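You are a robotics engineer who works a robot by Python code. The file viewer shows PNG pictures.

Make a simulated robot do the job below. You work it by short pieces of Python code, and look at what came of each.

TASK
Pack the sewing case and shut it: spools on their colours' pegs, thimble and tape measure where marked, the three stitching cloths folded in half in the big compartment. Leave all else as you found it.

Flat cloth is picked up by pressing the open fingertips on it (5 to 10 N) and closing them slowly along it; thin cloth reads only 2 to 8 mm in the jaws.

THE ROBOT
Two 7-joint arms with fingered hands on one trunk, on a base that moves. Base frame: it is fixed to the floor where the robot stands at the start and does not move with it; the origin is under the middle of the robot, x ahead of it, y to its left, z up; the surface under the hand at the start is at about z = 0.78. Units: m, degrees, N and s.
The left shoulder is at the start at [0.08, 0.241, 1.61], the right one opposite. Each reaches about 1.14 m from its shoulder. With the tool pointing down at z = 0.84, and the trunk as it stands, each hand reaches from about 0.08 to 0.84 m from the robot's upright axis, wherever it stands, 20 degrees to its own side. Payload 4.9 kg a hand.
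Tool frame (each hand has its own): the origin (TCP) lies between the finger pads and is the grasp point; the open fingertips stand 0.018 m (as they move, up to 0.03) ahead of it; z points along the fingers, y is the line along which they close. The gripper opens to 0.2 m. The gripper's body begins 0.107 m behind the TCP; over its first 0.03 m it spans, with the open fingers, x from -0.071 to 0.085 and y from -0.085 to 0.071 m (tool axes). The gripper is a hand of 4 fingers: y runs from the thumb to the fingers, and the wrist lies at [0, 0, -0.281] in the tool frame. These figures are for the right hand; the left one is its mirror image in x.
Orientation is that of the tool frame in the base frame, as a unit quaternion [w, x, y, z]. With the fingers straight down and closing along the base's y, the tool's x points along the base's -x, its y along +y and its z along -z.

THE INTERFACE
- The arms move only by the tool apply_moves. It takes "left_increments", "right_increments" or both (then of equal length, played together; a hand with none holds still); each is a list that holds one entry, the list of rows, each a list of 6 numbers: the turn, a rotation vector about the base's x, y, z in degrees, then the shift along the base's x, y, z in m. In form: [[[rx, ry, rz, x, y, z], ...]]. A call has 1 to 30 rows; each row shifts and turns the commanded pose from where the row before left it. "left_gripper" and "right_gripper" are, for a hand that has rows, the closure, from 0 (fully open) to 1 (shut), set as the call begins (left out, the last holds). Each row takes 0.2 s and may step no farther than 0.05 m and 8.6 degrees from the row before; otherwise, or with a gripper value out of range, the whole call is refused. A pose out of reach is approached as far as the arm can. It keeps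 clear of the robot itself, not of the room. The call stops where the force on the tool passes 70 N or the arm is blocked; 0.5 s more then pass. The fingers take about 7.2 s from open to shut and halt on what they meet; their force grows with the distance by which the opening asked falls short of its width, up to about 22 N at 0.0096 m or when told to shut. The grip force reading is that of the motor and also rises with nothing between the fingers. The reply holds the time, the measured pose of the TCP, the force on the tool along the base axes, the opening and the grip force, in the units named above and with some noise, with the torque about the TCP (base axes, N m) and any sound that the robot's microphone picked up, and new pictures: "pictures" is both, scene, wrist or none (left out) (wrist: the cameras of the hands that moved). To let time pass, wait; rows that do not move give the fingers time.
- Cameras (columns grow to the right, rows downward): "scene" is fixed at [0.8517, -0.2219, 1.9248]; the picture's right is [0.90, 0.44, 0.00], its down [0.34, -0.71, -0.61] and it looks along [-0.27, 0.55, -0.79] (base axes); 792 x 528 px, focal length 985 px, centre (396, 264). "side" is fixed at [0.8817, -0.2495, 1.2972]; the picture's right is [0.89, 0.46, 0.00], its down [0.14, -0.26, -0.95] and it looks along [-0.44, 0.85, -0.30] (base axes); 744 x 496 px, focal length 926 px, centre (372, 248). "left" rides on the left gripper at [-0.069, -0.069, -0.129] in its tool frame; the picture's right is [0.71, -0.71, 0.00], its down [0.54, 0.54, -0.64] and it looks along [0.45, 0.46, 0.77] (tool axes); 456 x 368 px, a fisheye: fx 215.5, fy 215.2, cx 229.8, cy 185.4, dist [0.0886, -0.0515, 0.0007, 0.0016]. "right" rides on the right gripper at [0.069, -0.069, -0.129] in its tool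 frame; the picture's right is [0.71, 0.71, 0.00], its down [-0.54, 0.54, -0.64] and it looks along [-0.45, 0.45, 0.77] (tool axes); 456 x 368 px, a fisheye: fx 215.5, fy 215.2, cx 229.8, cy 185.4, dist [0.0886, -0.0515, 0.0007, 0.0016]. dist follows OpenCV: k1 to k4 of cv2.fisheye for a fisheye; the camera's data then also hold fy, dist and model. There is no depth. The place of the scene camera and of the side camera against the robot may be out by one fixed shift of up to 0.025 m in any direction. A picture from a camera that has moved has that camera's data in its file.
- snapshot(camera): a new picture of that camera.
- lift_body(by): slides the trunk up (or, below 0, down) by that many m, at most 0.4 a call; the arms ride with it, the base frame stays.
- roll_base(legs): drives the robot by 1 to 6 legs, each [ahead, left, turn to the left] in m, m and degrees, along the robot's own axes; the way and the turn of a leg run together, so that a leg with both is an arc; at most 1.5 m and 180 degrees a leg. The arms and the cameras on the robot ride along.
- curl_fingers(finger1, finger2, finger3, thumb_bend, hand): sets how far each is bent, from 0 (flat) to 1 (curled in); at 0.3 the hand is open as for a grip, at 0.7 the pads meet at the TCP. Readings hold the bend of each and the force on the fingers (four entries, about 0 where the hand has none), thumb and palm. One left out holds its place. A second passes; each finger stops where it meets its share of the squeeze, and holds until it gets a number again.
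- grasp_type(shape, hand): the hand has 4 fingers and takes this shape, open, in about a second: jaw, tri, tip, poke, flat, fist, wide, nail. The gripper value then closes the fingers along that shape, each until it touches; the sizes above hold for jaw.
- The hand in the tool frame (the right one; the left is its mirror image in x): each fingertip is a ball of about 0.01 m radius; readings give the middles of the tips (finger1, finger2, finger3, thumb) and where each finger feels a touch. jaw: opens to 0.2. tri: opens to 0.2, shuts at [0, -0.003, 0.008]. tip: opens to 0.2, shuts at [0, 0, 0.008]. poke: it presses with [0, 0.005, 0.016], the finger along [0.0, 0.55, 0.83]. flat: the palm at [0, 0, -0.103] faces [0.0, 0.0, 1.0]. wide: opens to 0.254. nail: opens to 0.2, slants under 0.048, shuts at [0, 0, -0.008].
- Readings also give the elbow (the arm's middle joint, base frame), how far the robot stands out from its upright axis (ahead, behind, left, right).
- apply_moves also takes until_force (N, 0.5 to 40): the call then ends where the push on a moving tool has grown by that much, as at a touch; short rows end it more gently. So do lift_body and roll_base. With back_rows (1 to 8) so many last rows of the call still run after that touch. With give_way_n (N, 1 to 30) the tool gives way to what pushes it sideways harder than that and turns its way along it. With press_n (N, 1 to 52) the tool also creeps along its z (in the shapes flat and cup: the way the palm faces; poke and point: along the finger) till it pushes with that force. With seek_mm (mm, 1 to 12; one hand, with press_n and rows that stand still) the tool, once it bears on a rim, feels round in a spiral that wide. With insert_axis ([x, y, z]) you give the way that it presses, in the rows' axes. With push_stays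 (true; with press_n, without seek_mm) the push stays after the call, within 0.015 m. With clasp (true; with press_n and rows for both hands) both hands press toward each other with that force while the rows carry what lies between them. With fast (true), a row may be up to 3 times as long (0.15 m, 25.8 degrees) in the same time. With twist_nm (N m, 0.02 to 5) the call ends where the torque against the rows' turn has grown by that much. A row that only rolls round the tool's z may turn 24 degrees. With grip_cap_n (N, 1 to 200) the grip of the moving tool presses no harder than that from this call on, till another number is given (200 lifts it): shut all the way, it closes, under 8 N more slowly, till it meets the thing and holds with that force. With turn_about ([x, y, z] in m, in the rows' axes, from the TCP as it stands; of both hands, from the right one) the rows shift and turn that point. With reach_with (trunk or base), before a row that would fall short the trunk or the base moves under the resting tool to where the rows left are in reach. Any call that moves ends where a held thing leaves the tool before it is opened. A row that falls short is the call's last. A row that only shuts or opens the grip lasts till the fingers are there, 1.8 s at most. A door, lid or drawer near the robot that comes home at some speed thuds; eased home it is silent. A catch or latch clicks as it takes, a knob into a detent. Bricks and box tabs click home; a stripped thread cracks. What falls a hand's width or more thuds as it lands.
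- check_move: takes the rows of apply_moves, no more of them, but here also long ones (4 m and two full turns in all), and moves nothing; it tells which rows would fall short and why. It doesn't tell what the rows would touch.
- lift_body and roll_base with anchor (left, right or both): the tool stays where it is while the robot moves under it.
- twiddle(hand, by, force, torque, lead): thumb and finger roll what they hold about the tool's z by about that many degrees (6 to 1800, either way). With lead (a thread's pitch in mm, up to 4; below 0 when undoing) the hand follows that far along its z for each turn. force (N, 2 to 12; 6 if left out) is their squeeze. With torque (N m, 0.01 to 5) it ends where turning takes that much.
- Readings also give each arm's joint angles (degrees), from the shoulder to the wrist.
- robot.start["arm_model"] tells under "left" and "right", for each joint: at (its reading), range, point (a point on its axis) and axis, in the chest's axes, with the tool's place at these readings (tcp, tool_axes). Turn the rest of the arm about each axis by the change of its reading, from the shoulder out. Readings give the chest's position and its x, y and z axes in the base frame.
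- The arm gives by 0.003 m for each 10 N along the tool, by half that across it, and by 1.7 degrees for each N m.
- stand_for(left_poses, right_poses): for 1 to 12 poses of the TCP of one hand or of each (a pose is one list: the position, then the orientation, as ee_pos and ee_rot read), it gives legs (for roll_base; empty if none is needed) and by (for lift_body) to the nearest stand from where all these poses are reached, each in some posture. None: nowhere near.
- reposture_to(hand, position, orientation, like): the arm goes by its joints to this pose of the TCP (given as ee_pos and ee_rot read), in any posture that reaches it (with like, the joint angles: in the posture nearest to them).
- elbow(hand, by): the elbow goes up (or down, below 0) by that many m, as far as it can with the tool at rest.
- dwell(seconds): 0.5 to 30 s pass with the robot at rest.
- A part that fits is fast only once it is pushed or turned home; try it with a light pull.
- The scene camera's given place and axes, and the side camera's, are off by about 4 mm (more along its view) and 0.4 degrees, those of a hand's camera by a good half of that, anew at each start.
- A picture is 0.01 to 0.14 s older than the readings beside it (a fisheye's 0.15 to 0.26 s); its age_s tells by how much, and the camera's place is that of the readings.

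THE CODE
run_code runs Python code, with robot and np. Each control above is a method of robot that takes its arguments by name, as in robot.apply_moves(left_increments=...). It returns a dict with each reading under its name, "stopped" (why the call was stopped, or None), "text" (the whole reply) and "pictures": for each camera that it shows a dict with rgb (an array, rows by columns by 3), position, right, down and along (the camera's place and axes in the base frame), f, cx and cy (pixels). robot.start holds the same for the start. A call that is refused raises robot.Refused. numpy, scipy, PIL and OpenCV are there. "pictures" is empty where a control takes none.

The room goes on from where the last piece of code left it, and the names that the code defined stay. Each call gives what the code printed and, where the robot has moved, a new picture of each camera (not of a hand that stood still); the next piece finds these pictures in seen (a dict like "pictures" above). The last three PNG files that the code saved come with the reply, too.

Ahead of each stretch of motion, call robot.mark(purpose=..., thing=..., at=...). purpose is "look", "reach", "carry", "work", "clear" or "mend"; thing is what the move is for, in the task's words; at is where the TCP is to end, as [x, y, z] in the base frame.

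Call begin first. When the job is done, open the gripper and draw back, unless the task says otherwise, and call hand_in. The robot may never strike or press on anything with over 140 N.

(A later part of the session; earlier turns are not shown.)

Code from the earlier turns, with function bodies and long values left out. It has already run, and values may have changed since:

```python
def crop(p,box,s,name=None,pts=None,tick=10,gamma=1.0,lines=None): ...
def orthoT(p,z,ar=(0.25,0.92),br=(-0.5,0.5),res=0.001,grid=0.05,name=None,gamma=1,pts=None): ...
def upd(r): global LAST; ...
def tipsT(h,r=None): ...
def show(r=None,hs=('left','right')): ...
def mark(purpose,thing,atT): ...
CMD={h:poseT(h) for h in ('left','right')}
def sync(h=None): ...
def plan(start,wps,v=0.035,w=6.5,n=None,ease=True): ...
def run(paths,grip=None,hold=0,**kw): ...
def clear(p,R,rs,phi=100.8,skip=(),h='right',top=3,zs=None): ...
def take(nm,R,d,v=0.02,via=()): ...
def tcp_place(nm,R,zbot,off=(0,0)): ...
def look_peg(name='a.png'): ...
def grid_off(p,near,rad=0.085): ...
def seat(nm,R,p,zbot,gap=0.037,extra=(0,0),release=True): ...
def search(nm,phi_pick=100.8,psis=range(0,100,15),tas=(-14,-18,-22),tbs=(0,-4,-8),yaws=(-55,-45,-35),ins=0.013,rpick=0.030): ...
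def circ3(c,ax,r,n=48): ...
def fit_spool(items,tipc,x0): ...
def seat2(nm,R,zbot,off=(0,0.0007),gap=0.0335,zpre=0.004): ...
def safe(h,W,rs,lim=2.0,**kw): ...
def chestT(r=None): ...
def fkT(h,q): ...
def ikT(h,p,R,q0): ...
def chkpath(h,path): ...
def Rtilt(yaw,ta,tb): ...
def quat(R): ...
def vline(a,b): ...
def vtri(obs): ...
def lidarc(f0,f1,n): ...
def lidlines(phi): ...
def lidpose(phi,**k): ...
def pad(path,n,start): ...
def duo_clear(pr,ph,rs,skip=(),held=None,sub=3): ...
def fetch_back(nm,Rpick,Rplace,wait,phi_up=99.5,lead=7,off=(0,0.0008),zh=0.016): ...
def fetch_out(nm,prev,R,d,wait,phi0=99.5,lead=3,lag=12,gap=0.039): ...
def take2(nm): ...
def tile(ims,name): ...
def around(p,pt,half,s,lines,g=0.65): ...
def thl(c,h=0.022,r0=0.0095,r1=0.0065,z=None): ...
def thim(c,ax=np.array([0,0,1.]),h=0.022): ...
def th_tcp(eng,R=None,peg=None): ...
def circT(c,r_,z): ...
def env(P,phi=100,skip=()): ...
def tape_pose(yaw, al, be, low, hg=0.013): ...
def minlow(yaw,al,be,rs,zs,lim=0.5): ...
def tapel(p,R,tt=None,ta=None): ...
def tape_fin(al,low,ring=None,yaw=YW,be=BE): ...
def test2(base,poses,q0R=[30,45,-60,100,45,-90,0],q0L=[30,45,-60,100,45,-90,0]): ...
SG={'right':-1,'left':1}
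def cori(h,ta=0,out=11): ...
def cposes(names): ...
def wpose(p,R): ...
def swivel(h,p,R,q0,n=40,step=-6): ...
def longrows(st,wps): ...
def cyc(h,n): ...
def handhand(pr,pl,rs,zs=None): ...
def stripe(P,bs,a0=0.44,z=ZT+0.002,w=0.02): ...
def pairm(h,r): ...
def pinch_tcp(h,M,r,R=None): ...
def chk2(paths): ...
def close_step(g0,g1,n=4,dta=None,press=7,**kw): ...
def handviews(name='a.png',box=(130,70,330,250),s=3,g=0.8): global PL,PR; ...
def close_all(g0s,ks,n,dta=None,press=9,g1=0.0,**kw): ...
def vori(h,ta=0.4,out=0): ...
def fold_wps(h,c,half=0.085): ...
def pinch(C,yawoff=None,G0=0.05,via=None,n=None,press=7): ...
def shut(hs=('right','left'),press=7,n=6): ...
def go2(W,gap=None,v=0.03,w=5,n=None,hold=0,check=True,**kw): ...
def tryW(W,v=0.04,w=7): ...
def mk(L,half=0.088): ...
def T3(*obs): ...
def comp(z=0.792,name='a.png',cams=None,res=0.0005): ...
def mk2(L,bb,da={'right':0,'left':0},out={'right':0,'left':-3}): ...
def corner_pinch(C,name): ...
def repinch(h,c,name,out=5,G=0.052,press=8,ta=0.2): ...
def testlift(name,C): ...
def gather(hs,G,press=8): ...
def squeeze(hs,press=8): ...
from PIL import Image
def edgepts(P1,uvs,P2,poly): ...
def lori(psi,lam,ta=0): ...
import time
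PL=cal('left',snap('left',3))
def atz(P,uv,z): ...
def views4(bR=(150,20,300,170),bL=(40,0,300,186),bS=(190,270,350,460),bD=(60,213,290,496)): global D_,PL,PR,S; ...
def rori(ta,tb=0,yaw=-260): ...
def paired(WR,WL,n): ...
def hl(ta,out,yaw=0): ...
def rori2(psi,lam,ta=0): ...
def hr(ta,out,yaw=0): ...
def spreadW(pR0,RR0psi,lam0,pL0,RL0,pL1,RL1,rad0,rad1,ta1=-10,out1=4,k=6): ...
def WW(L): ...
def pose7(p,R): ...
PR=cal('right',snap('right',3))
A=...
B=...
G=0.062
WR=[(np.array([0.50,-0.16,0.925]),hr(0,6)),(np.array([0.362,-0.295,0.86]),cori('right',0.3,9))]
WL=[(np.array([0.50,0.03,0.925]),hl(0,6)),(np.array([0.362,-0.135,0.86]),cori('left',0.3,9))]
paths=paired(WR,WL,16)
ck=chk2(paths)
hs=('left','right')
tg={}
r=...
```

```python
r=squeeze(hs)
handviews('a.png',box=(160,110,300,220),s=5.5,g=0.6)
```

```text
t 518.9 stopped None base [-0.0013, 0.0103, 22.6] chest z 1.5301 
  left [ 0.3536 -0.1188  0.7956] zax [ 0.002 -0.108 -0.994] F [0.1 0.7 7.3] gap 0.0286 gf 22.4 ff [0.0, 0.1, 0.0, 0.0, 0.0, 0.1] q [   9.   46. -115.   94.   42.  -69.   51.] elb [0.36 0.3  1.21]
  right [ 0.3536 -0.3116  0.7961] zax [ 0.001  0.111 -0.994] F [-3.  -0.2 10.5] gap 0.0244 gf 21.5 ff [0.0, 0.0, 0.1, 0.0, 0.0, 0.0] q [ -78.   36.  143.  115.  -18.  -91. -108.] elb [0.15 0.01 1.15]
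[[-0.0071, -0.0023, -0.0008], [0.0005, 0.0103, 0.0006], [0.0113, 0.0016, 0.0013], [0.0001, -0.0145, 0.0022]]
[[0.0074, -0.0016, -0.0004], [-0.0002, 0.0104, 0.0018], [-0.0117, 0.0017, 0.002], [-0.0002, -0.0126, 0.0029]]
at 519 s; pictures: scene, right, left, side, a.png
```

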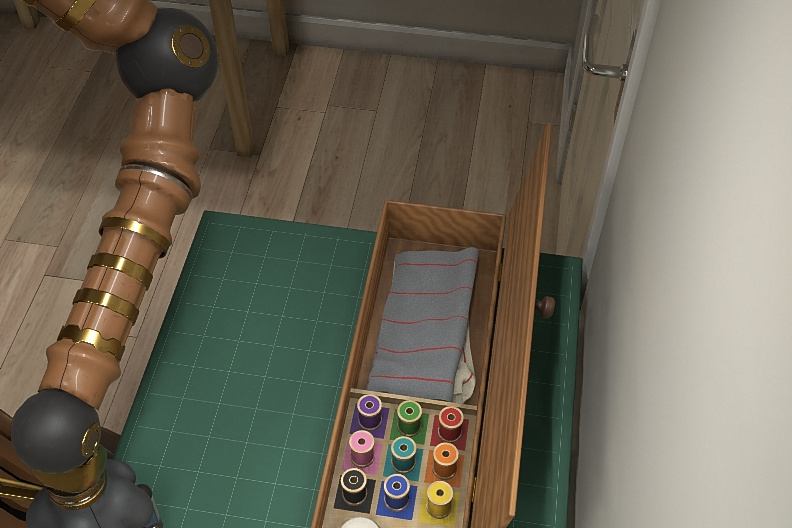

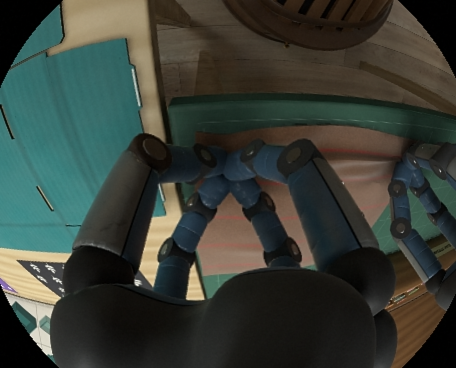

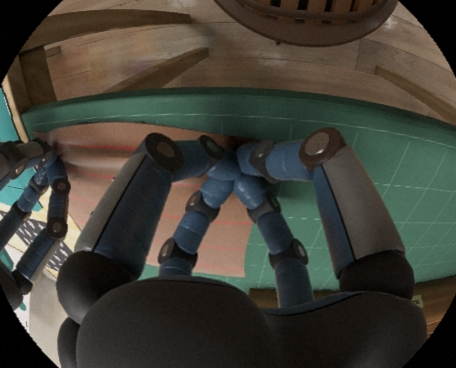

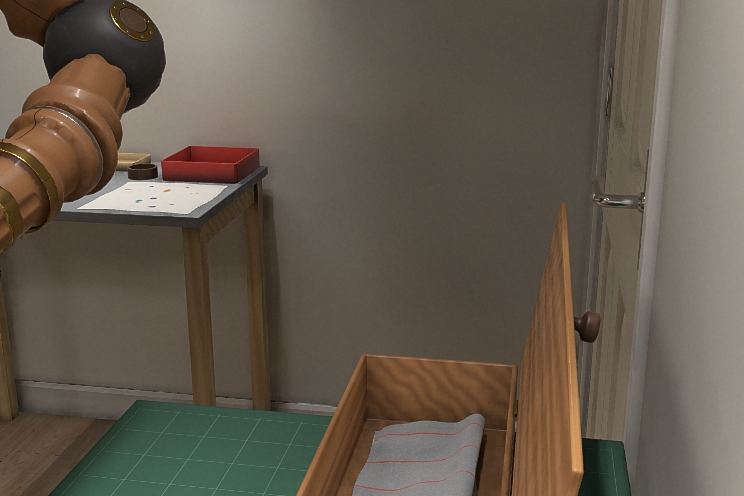

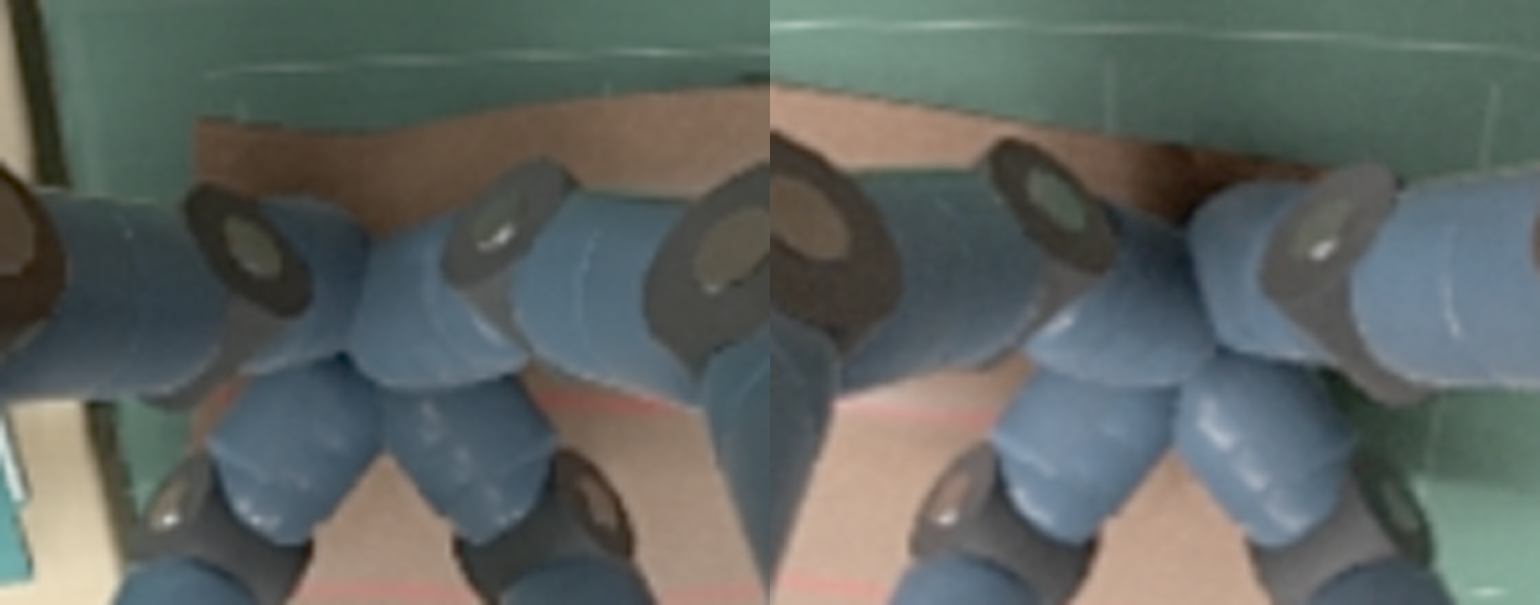

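```python
sync(); mark('carry','brown stitching cloth',[0.65,0.2,0.85])
bc=(CMD['left'][0][1]+CMD['right'][0][1])/2
paths={}
for h in hs:
    p,R=CMD[h]; s=SG[h]
    pre=[(p+[0,-s*0.001,0.003],R),(p+[0,-s*0.003,0.009],R)]
    paths[h]=pre+plan(pre[-1],[(np.array([0.368,bc+s*0.0905,0.85]),cori(h,-2,2))],n=4)
r=run(paths,hold=1); show(r)
for h in hs: print(r[h+'_fingertips'])
handviews('b.png',box=(60,30,400,290),s=2.4)
```

```text
t 520.7 stopped None base [-0.0014, 0.0102, 22.6] chest z 1.5308 
  left [ 0.3678 -0.1246  0.8475] zax [ 0.036 -0.036 -0.999] F [ 0.3  0.3 -0.6] gap 0.0239 gf 22.3 ff [0.0, 0.0, 0.0, 0.0, 0.0, 0.0] q [   5.   50. -111.   98.   44.  -78.   54.] elb [0.39 0.29 1.23]
  right [ 0.3685 -0.3057  0.8467] zax [ 0.029  0.029 -0.999] F [-2.2 -1.2 -1.5] gap 0.0174 gf 10.2 ff [0.0, 0.0, 0.0, 0.0, 0.0, 0.0] q [ -81.   40.  141.  123.  -21.  -91. -106.] elb [0.14 0.04 1.17]
[[-0.0057, -0.0029, 0.0006], [0.0002, 0.0098, 0.0027], [0.0108, 0.0013, 0.0027], [0.0002, -0.0148, 0.0039]]
[[0.0077, -0.0007, 0.0029], [-0.0004, 0.0126, 0.0046], [-0.0108, -0.0002, 0.0041], [0.0, -0.0142, 0.0064]]
at 521 s; pictures: scene, right, left, side, b.png
```

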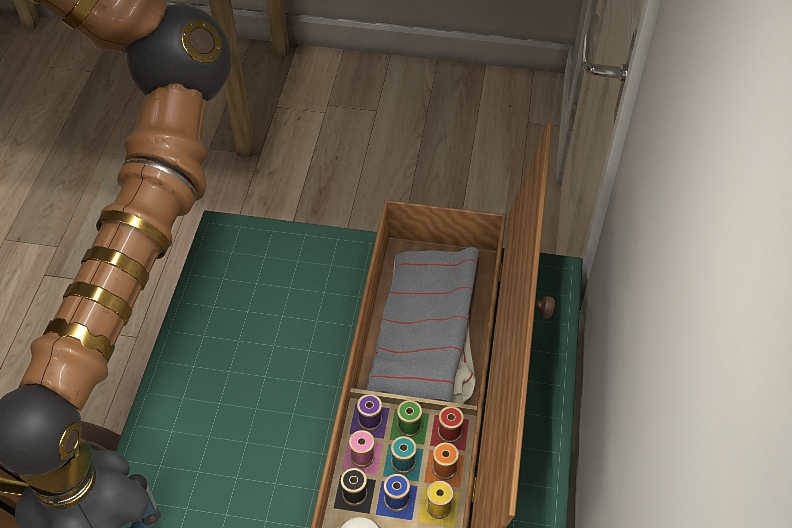

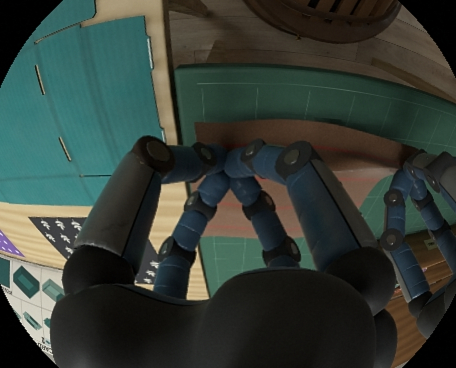

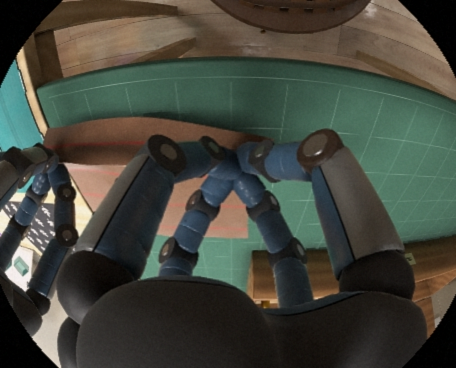

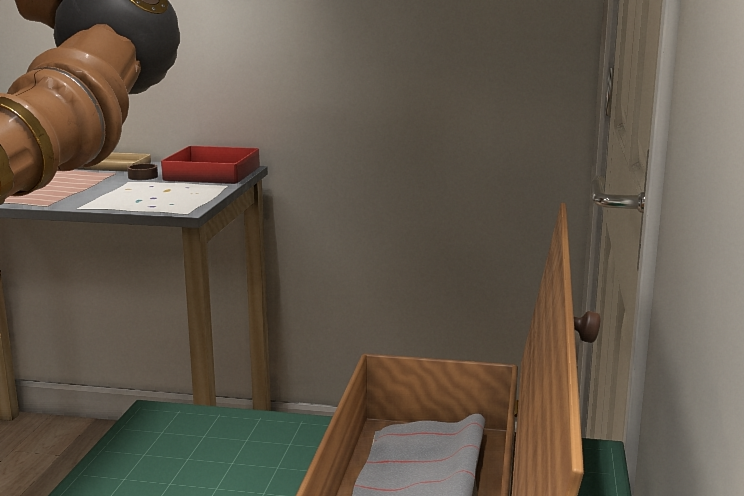

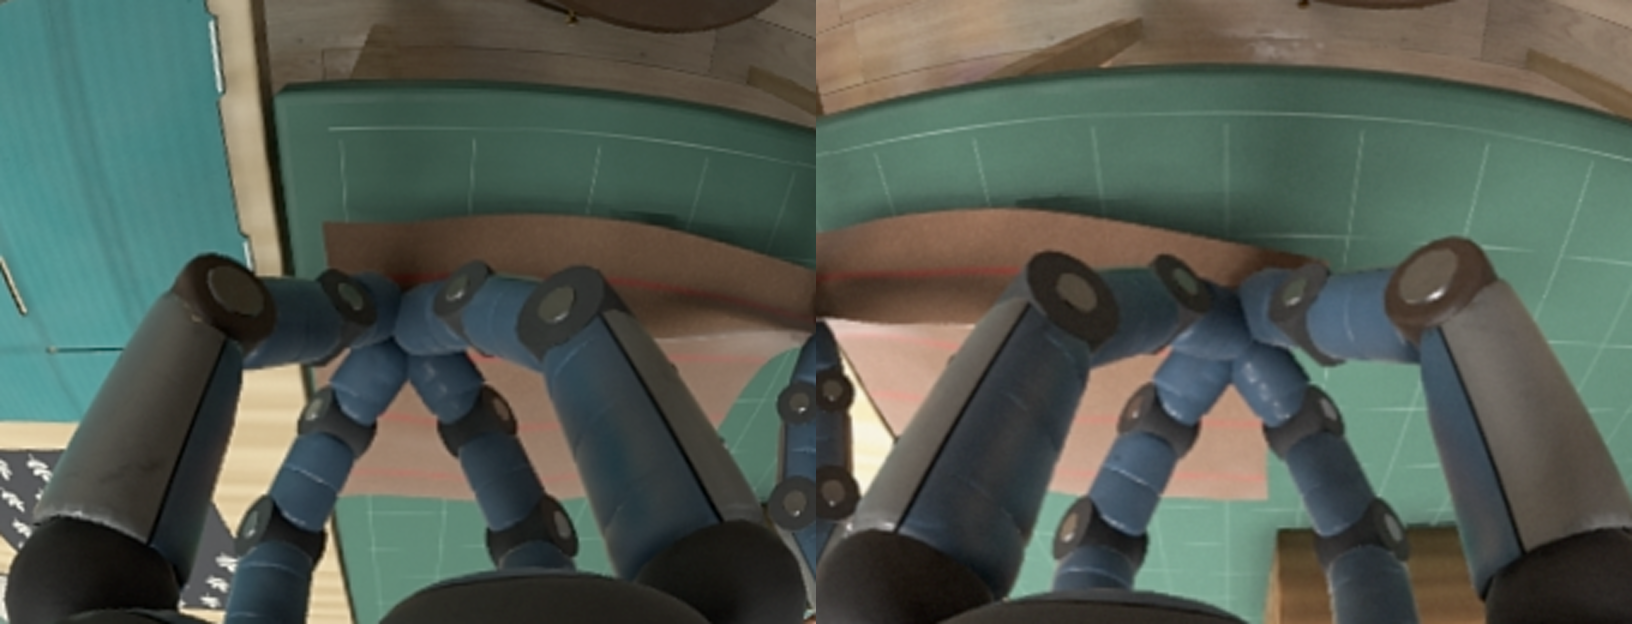

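```python
r=upd(robot.dwell(seconds=0.5)); show(r)
for h in hs: print(r[h+'_fingertips'])
handviews('b.png',box=(0,60,456,260),s=1.9,g=0.7)
Image.fromarray(np.hstack([crop(PR,(170,100,330,220),5,gamma=0.6),crop(PL,(20,100,180,220),5,gamma=0.6)])).save('a.png')
```

```text
t 521.5 stopped None base [-0.0014, 0.0102, 22.6] chest z 1.5308 
  left [ 0.3679 -0.1245  0.8473] zax [ 0.036 -0.036 -0.999] F [ 0.3  0.3 -0.6] gap 0.0239 gf 22.1 ff [0.1, 0.0, 0.0, 0.1, 0.0, 0.1] q [   5.   50. -111.   98.   44.  -78.   54.] elb [0.39 0.29 1.23]
  right [ 0.3685 -0.3058  0.8466] zax [ 0.029  0.029 -0.999] F [-2.2 -1.2 -1.5] gap 0.0147 gf 9.8 ff [0.0, 0.0, 0.0, 0.1, 0.1, 0.1] q [ -81.   40.  141.  123.  -21.  -91. -106.] elb [0.14 0.04 1.17]
[[-0.0057, -0.0029, 0.0006], [0.0002, 0.0098, 0.0027], [0.0108, 0.0013, 0.0027], [0.0002, -0.0148, 0.0039]]
[[0.0077, -0.0007, 0.0029], [0.0003, 0.0119, 0.0052], [-0.0114, 0.0007, 0.0044], [-0.0002, -0.0145, 0.0075]]
at 522 s; pictures: scene, side, b.png, a.png
```

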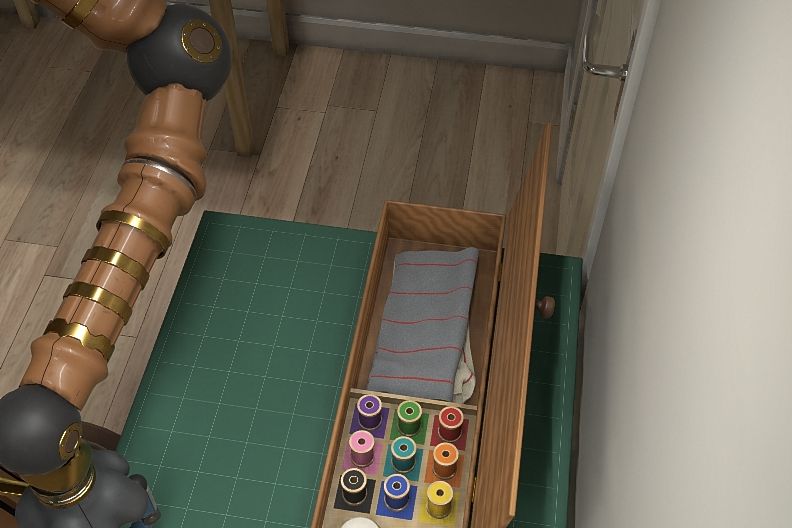

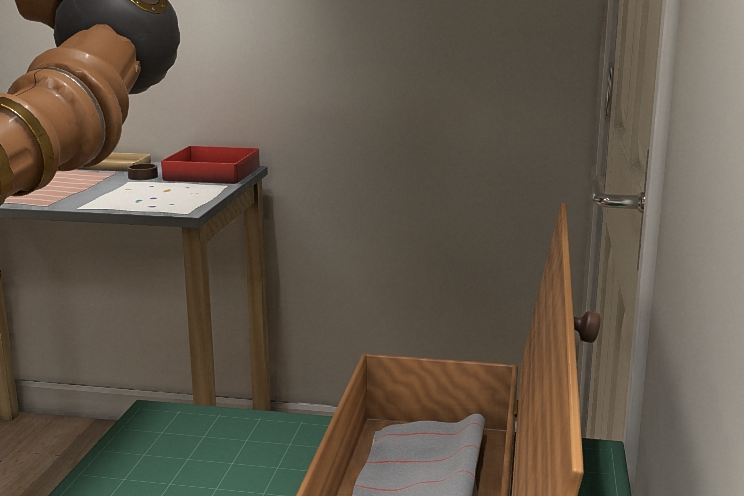

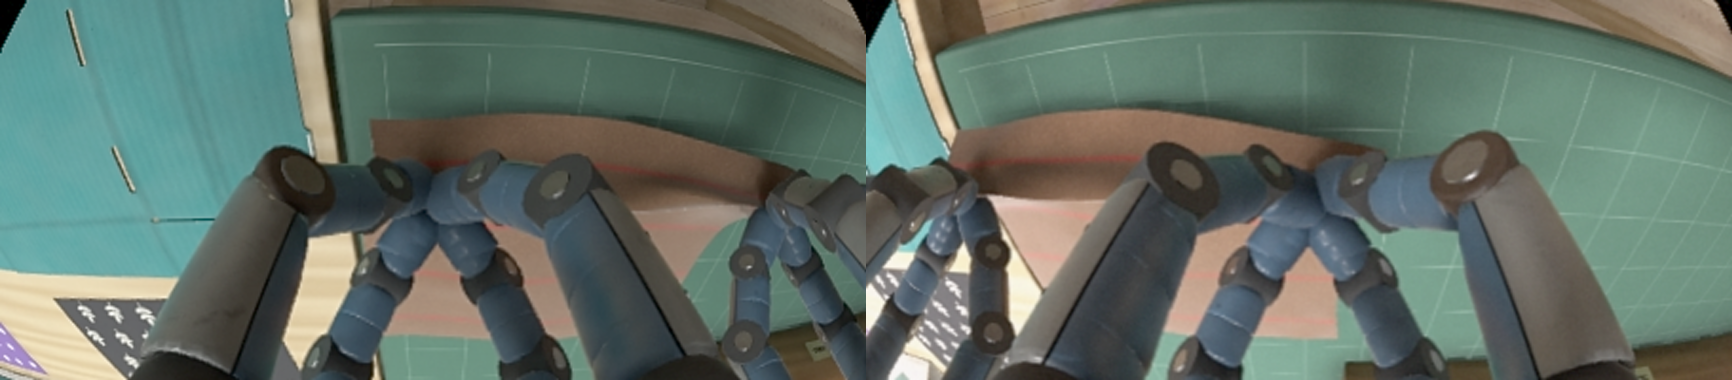

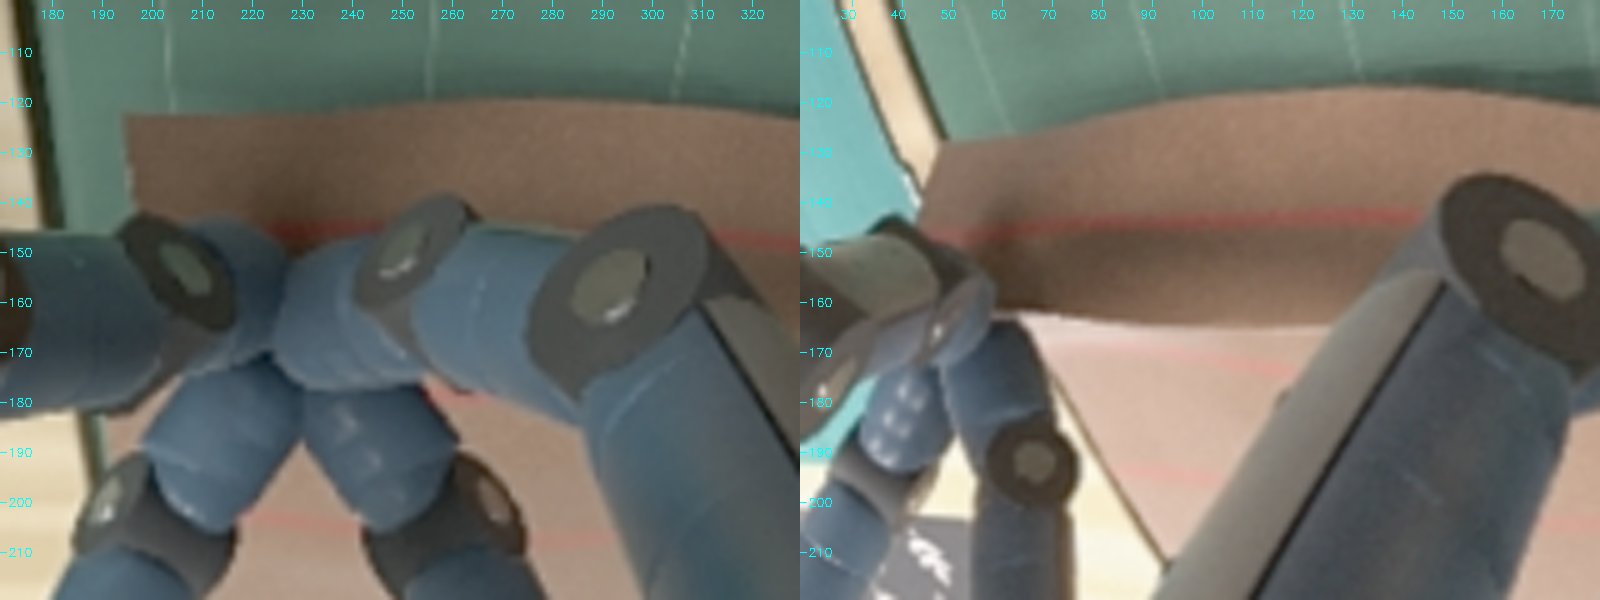

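```python
sync(); G2=0.066
pR,RRr=pinch_tcp('right',[0.365,-0.321,0.7935],G2/2+0.01,vori('right',0.3,9)); print(pR)
mark('mend','brown stitching cloth (deeper pinch of the right corner)',pR)
r=go2({'right':[(np.array([0.362,-0.307,0.806]),vori('right',0.3,8))],'left':[(np.array([0.364,-0.127,0.815]),cori('left',0,5))]},n=5)
sync()
r=run({'right':plan(CMD['right'],[(pR+[0,0,0.003],RRr)],n=6)},{'right':G2},hold=1); show(r)
handviews('b.png',box=(60,60,400,260),s=2.4,g=0.7)
orthoT(PR,0.7845,(0.28,0.44),(-0.38,-0.18),0.0002,0.02,'a.png',gamma=0.7,pts=tipsT('right'));
```

```text
[ 0.3651 -0.2922  0.8062]
t 523.0 stopped None base [-0.0014, 0.0102, 22.6] chest z 1.5309 
  left [ 0.3638 -0.1268  0.8155] zax [ 0.005 -0.083 -0.997] F [ 0.2 -0.6  0.1] gap 0.0239 gf 22.0 ff [0.0, 0.1, 0.0, 0.1, 0.1, 0.0] q [   7.   47. -112.   95.   43.  -72.   51.] elb [0.37 0.29 1.22]
  right [ 0.3621 -0.3064  0.8064] zax [-0.    0.14 -0.99] F [-0.2 -1.6  0.5] gap 0.0143 gf 9.8 ff [0.0, 0.1, 0.0, 0.1, 0.1, 0.1] q [ -77.   36.  141.  116.  -18.  -94. -108.] elb [0.16 0.01 1.15]
t 524.4 stopped None base [-0.0014, 0.0102, 22.6] chest z 1.5308 
  left [ 0.3639 -0.1268  0.8157] zax [ 0.005 -0.083 -0.997] F [ 0.2 -0.6  0.1] gap 0.0239 gf 21.7 ff [0.0, 0.1, 0.1, 0.0, 0.1, 0.0] q [   7.   47. -112.   95.   43.  -72.   51.] elb [0.37 0.29 1.22]
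  right [ 0.3652 -0.2929  0.8088] zax [-0.006  0.157 -0.988] F [-2.1 -0.7  0.8] gap 0.0661 gf 0.0 ff [0.0, 0.1, 0.1, 0.0, 0.0, 0.0] q [ -77.   37.  141.  116.  -18.  -94. -107.] elb [0.16 0.02 1.15]
at 524 s; pictures: scene, right, left, side, b.png, a.png
```

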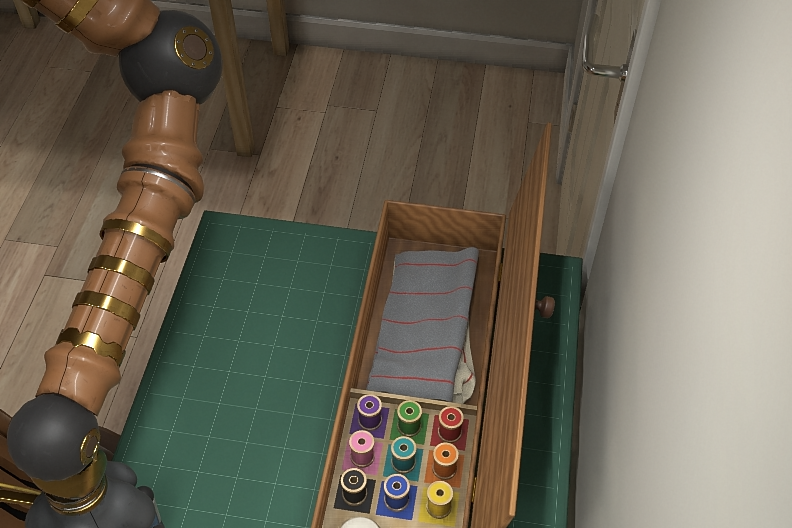

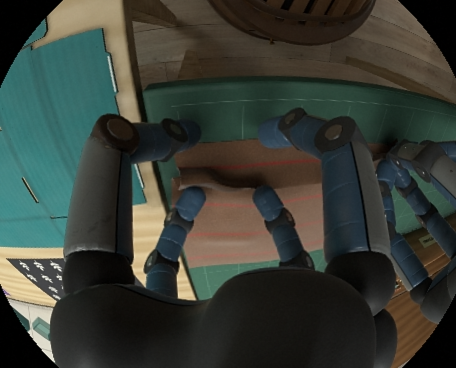

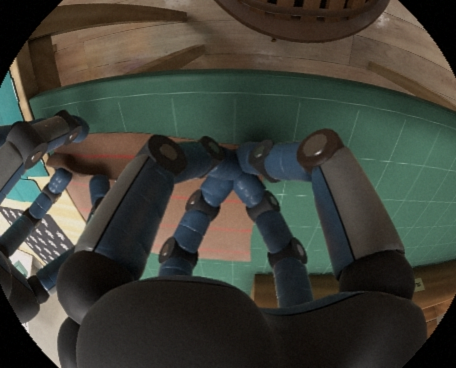

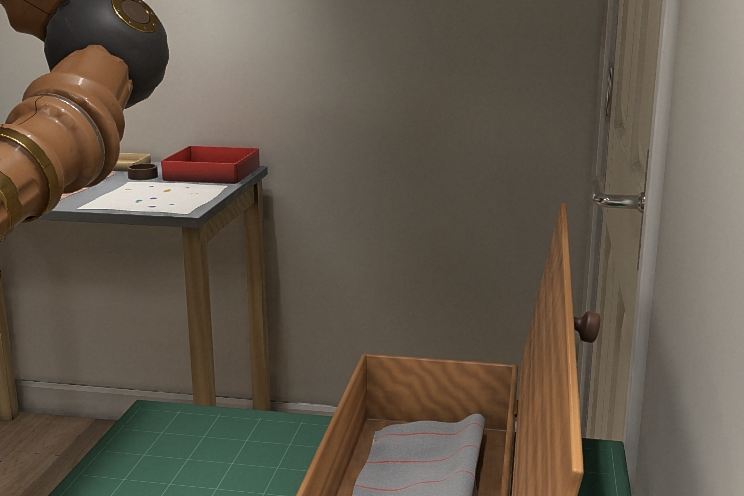

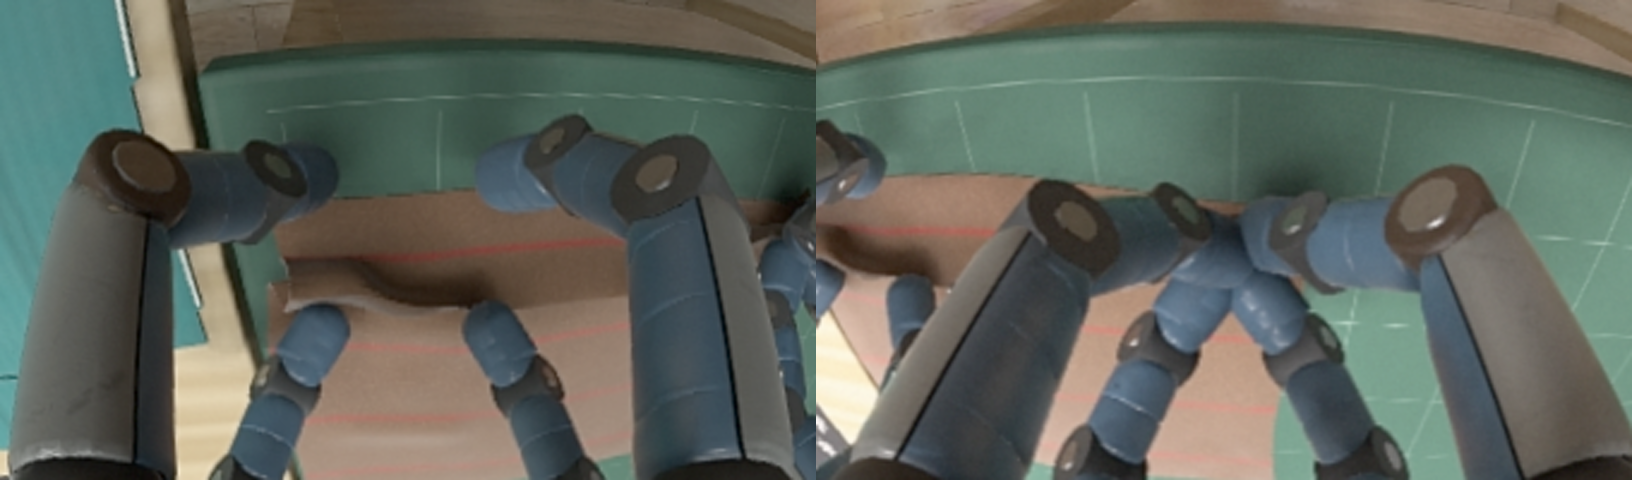

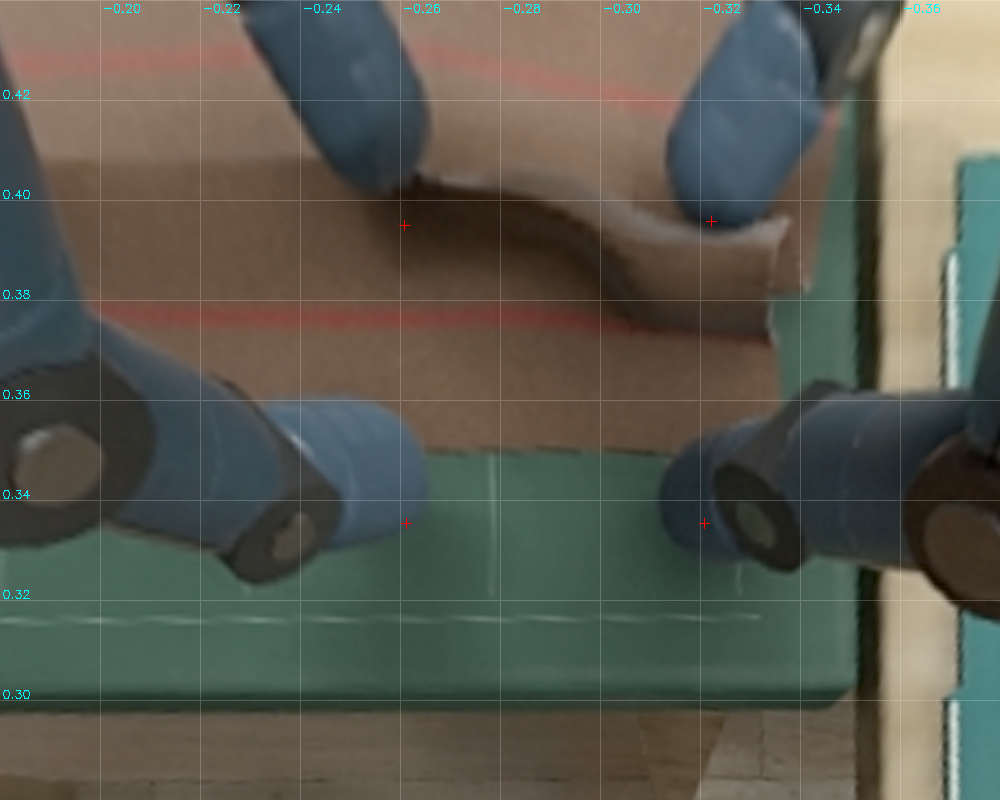

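```python
sync(); G3=0.046
pR,RRr=pinch_tcp('right',[0.383,-0.322,0.7935],G3/2+0.01,vori('right',0.3,9)); print(pR)
p0,R0=CMD['right']
mark('mend','brown stitching cloth (deeper pinch of the right corner)',pR)
r=run({'right':plan(CMD['right'],[(p0+[0.008,-0.002,0.004],RRr),(pR+[0,0,0.006],RRr),(pR,RRr)],n=6)},{'right':G3}); show(r,('right',))
r=run({'right':[CMD['right']]*3},press_n=8); show(r,('right',)); print(np.round(tipsT('right'),4).tolist())
r=close_all({'right':G3},{'right':4},5,press=8,g1=0.024,grip_cap_n=7)
handviews('a.png',box=(160,110,300,220),s=5.5,g=0.6)
```

```text
[ 0.3831 -0.3002  0.8051]
t 526.2 stopped None base [-0.0014, 0.0102, 22.6] chest z 1.5308 
  right [ 0.3834 -0.3002  0.805 ] zax [-0.008  0.158 -0.987] F [1.  0.2 2.3] gap 0.0458 gf 0.1 ff [0.0, 0.1, 0.0, 0.0, 0.1, 0.1] q [ -75.   35.  138.  113.  -18.  -95. -105.] elb [0.17 0.   1.15]
t 527.2 stopped None base [-0.0014, 0.0102, 22.6] chest z 1.5309 
  right [ 0.383  -0.2999  0.8031] zax [-0.006  0.154 -0.988] F [ 0.4 -1.7  4.2] gap 0.0462 gf 0.0 ff [0.0, 0.1, 0.2, 0.0, 0.7, 0.0] q [ -76.   35.  138.  113.  -18.  -94. -105.] elb [0.17 0.   1.15]
[[0.3601, -0.2763, 0.7993], [0.4059, -0.2755, 0.7986], [0.4065, -0.3216, 0.7907], [0.361, -0.3209, 0.7918]]
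t 528.7 stopped None base [-0.0014, 0.0103, 22.6] chest z 1.5309 
  left [ 0.3636 -0.1267  0.8156] zax [ 0.005 -0.083 -0.997] F [ 0.3 -0.7  0.2] gap 0.0239 gf 22.0 ff [0.0, 0.1, 0.1, 0.0, 0.0, 0.0] q [   7.   47. -112.   95.   43.  -72.   51.] elb [0.37 0.29 1.22]
  right [ 0.3817 -0.3064  0.7985] zax [-0.009  0.156 -0.988] F [-4.4  0.5  5.5] gap 0.0302 gf 6.7 ff [0.0, 0.0, 0.0, 0.0, 5.2, 0.0] q [ -75.   34.  138.  112.  -18.  -94. -106.] elb [ 0.17 -0.    1.14]
right [[0.017, -0.0005, 0.004], [0.0007, 0.0172, 0.0035], [-0.0173, 0.0005, 0.0043], [0.0001, -0.0191, 0.0047]] [[0.3943, -0.3175, 0.7923], [0.3681, -0.319, 0.7919]] [None, None, None, [-0.0059, -0.0186, 0.0158]]
at 529 s; pictures: scene, right, side, a.png
```

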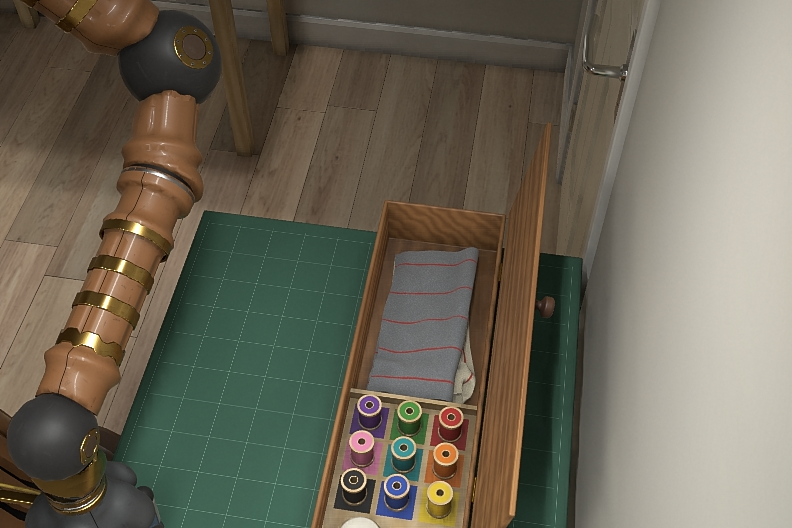

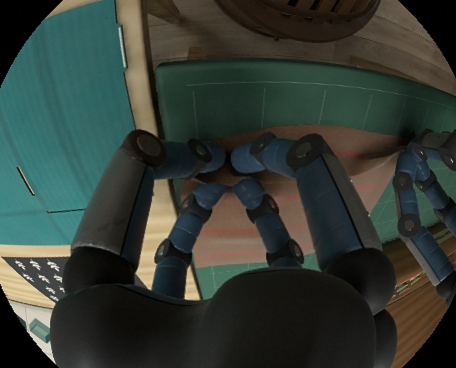

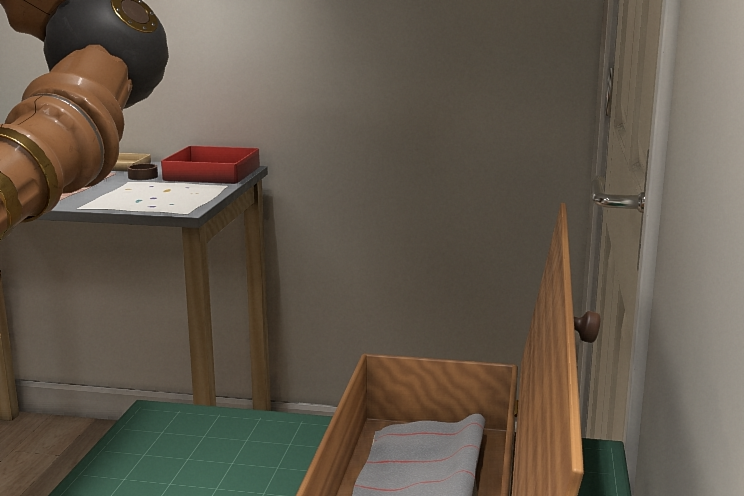

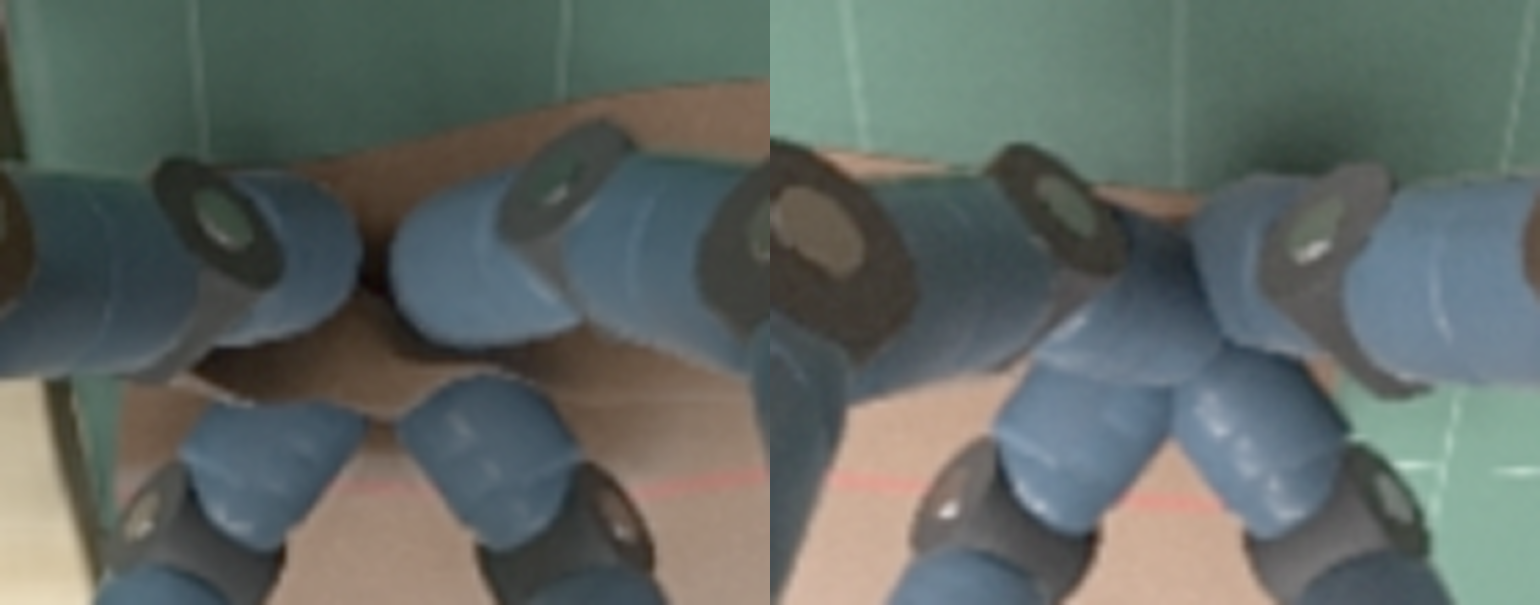

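```python
r=squeeze(('right',))
sync(); mark('carry','brown stitching cloth',[0.65,0.2,0.85])
bc=(CMD['left'][0][1]+CMD['right'][0][1])/2; print(bc,CMD['left'][0][1]-CMD['right'][0][1])
p,R=CMD['right']; pre=[(p+[0,0.001,0.003],R),(p+[0,0.002,0.009],R)]
paths={'right':pre+plan(pre[-1],[(np.array([0.392,bc-0.088,0.85]),cori('right',-3,2))],n=4),
       'left':[CMD['left']]+plan(CMD['left'],[(np.array([0.385,bc+0.088,0.858]),cori('left',-3,2))],n=5)}
r=run(paths,hold=2); show(r)
for h in hs: print(r[h+'_fingertips'])
handviews('b.png',box=(60,30,400,290),s=2.4)
```

```text
t 529.8 stopped None base [-0.0014, 0.0102, 22.6] chest z 1.5309 
  right [ 0.3825 -0.3083  0.7962] zax [ 0.007  0.11  -0.994] F [-4.5  1.9  6.6] gap 0.0254 gf 22.0 ff [0.0, 0.0, 0.0, 0.0, 4.1, 0.1] q [ -76.   35.  139.  113.  -19.  -91. -105.] elb [0.16 0.01 1.15]
[[0.0105, -0.0035, 0.0013], [-0.0025, 0.0114, 0.0019], [-0.0109, 0.0007, 0.0016], [0.0006, -0.0152, 0.0034]]
-0.21738838623827833 0.1818818816753239
t 531.8 stopped None base [-0.0014, 0.0102, 22.6] chest z 1.5301 
  left [ 0.3849 -0.1299  0.8577] zax [ 0.046 -0.034 -0.998] F [-0.2 -0.6 -1. ] gap 0.0237 gf 22.4 ff [0.1, 0.0, 0.0, 0.0, 0.0, 0.0] q [   4.   51. -109.   98.   45.  -78.   53.] elb [0.39 0.28 1.24]
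  right [ 0.3931 -0.306   0.8475] zax [ 0.048  0.034 -0.998] F [-1.2  0.5 -1.1] gap 0.0218 gf 9.7 ff [0.0, 0.0, 0.1, 0.0, 0.0, 0.0] q [ -79.   39.  138.  121.  -21.  -91. -105.] elb [0.15 0.03 1.16]
[[-0.0057, -0.0029, 0.0006], [0.0002, 0.0098, 0.0027], [0.0108, 0.0013, 0.0027], [0.0002, -0.0148, 0.0039]]
[[0.0106, -0.0031, 0.003], [-0.001, 0.0131, 0.0039], [-0.012, 0.0008, 0.0034], [0.0003, -0.0154, 0.0042]]
at 532 s; pictures: scene, right, left, side, b.png
```

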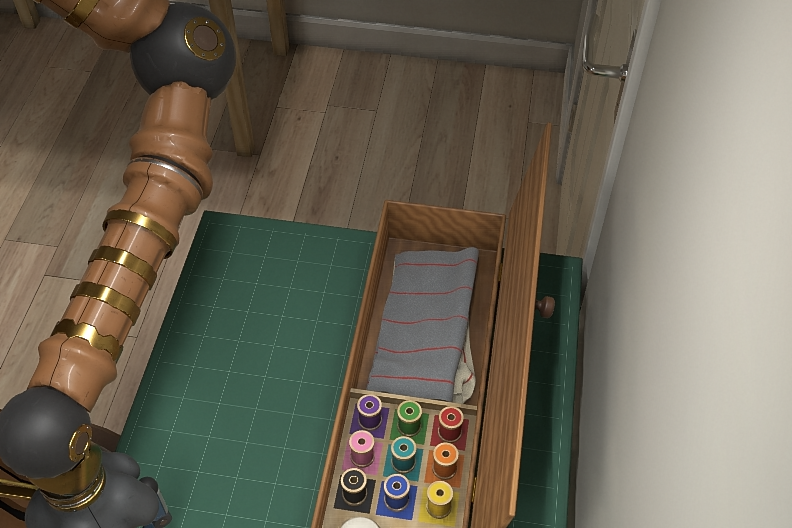

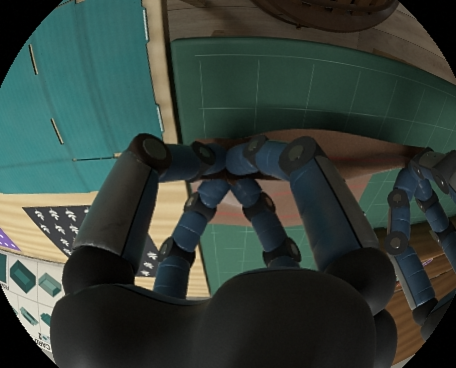

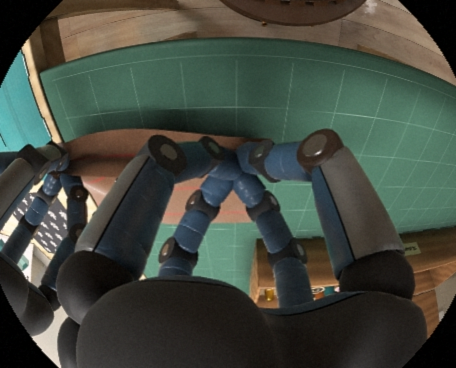

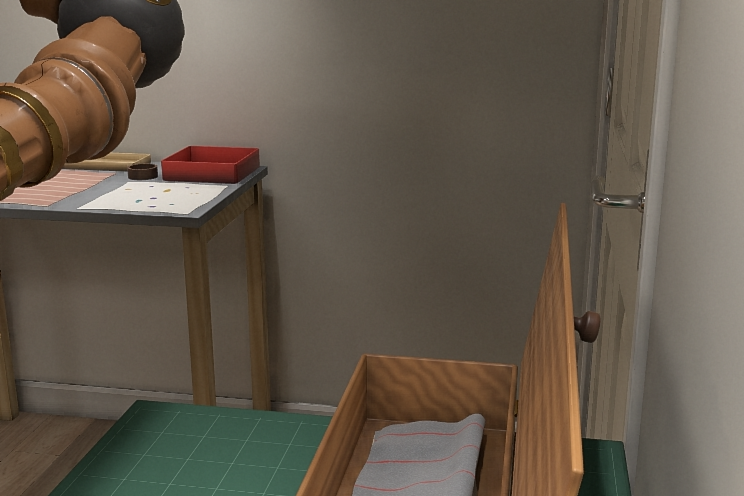

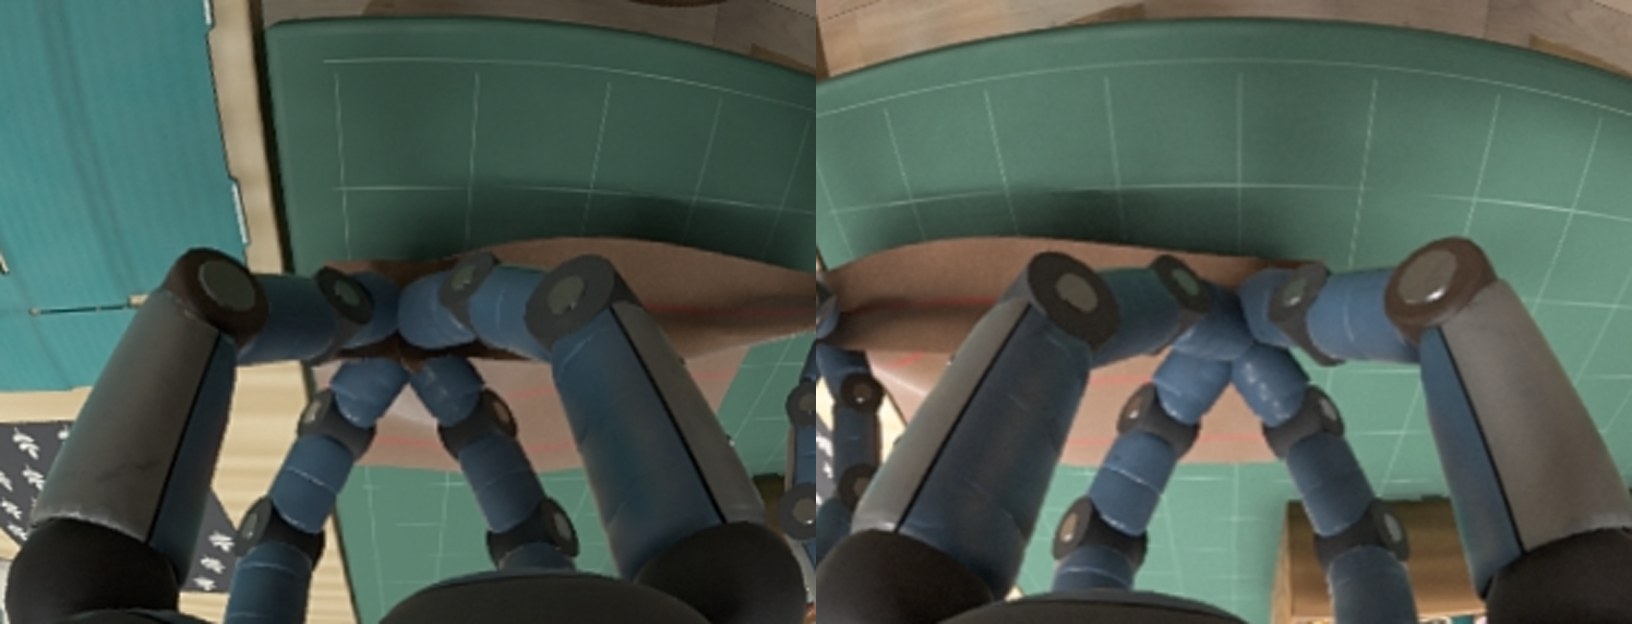

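```python
sync()
Lc=[(0.445,-0.208,0.925,-7),(0.495,-0.16,1.015,-11),(0.53,-0.01,1.07,-13),(0.575,0.19,1.082,-12),(0.625,0.286,1.078,-10)]
WR=[(np.array([a,b-0.088,z]),hr(ta,2)) for a,b,z,ta in Lc]; WL=[(np.array([a,b+0.088,z+0.012]),hl(ta,2)) for a,b,z,ta in Lc]
paths=paired(WR,WL,30)
print(np.round([np.linalg.norm(a[0]-b[0]) for a,b in zip(paths['right'],paths['left'])],3))
ck=chk2(paths); print(ck)
if ck.startswith('every'):
    mark('carry','brown stitching cloth',WR[-1][0])
    r=run(paths); show(r)
    time.sleep(1.5)
    views4(bR=(130,0,400,200),bL=(60,0,330,220),bS=(330,130,500,400),bD=(300,150,520,480))
    Image.fromarray(np.vstack([crop(PR,(170,30,370,130),6,gamma=0.6),crop(PL,(90,30,290,130),6,gamma=0.6)])).save('a.png')
```

```text
[0.177 0.176 0.176 0.176 0.176 0.176 0.176 0.176 0.176 0.176 0.176 0.176 0.176 0.176 0.176 0.176 0.176 0.176 0.176 0.176 0.176 0.176 0.176 0.176 0.176 0.176
 0.176 0.176 0.176 0.176]
every row is in reach
t 539.0 stopped None base [-0.0014, 0.0103, 22.6] chest z 1.531 
  left [0.6253 0.3737 1.0894] zax [ 0.175 -0.042 -0.984] F [-0.4 -0.7 -0.2] gap 0.0237 gf 22.2 ff [0.1, 0.0, 0.0, 0.1, 0.1, 0.0] q [  61.   80. -104.  111.   69.  -72.    3.] elb [0.26 0.65 1.44]
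  right [0.6251 0.1983 1.078 ] zax [ 0.172  0.032 -0.985] F [-0.9 -1.6 -0.9] gap 0.0181 gf 9.6 ff [0.0, 0.0, 0.0, 0.0, 0.0, 0.1] q [-82.  62.  84.  95. -60. -87. -49.] elb [0.16 0.17 1.32]
at 540 s; pictures: scene, right, left, side, b.png, a.png
```

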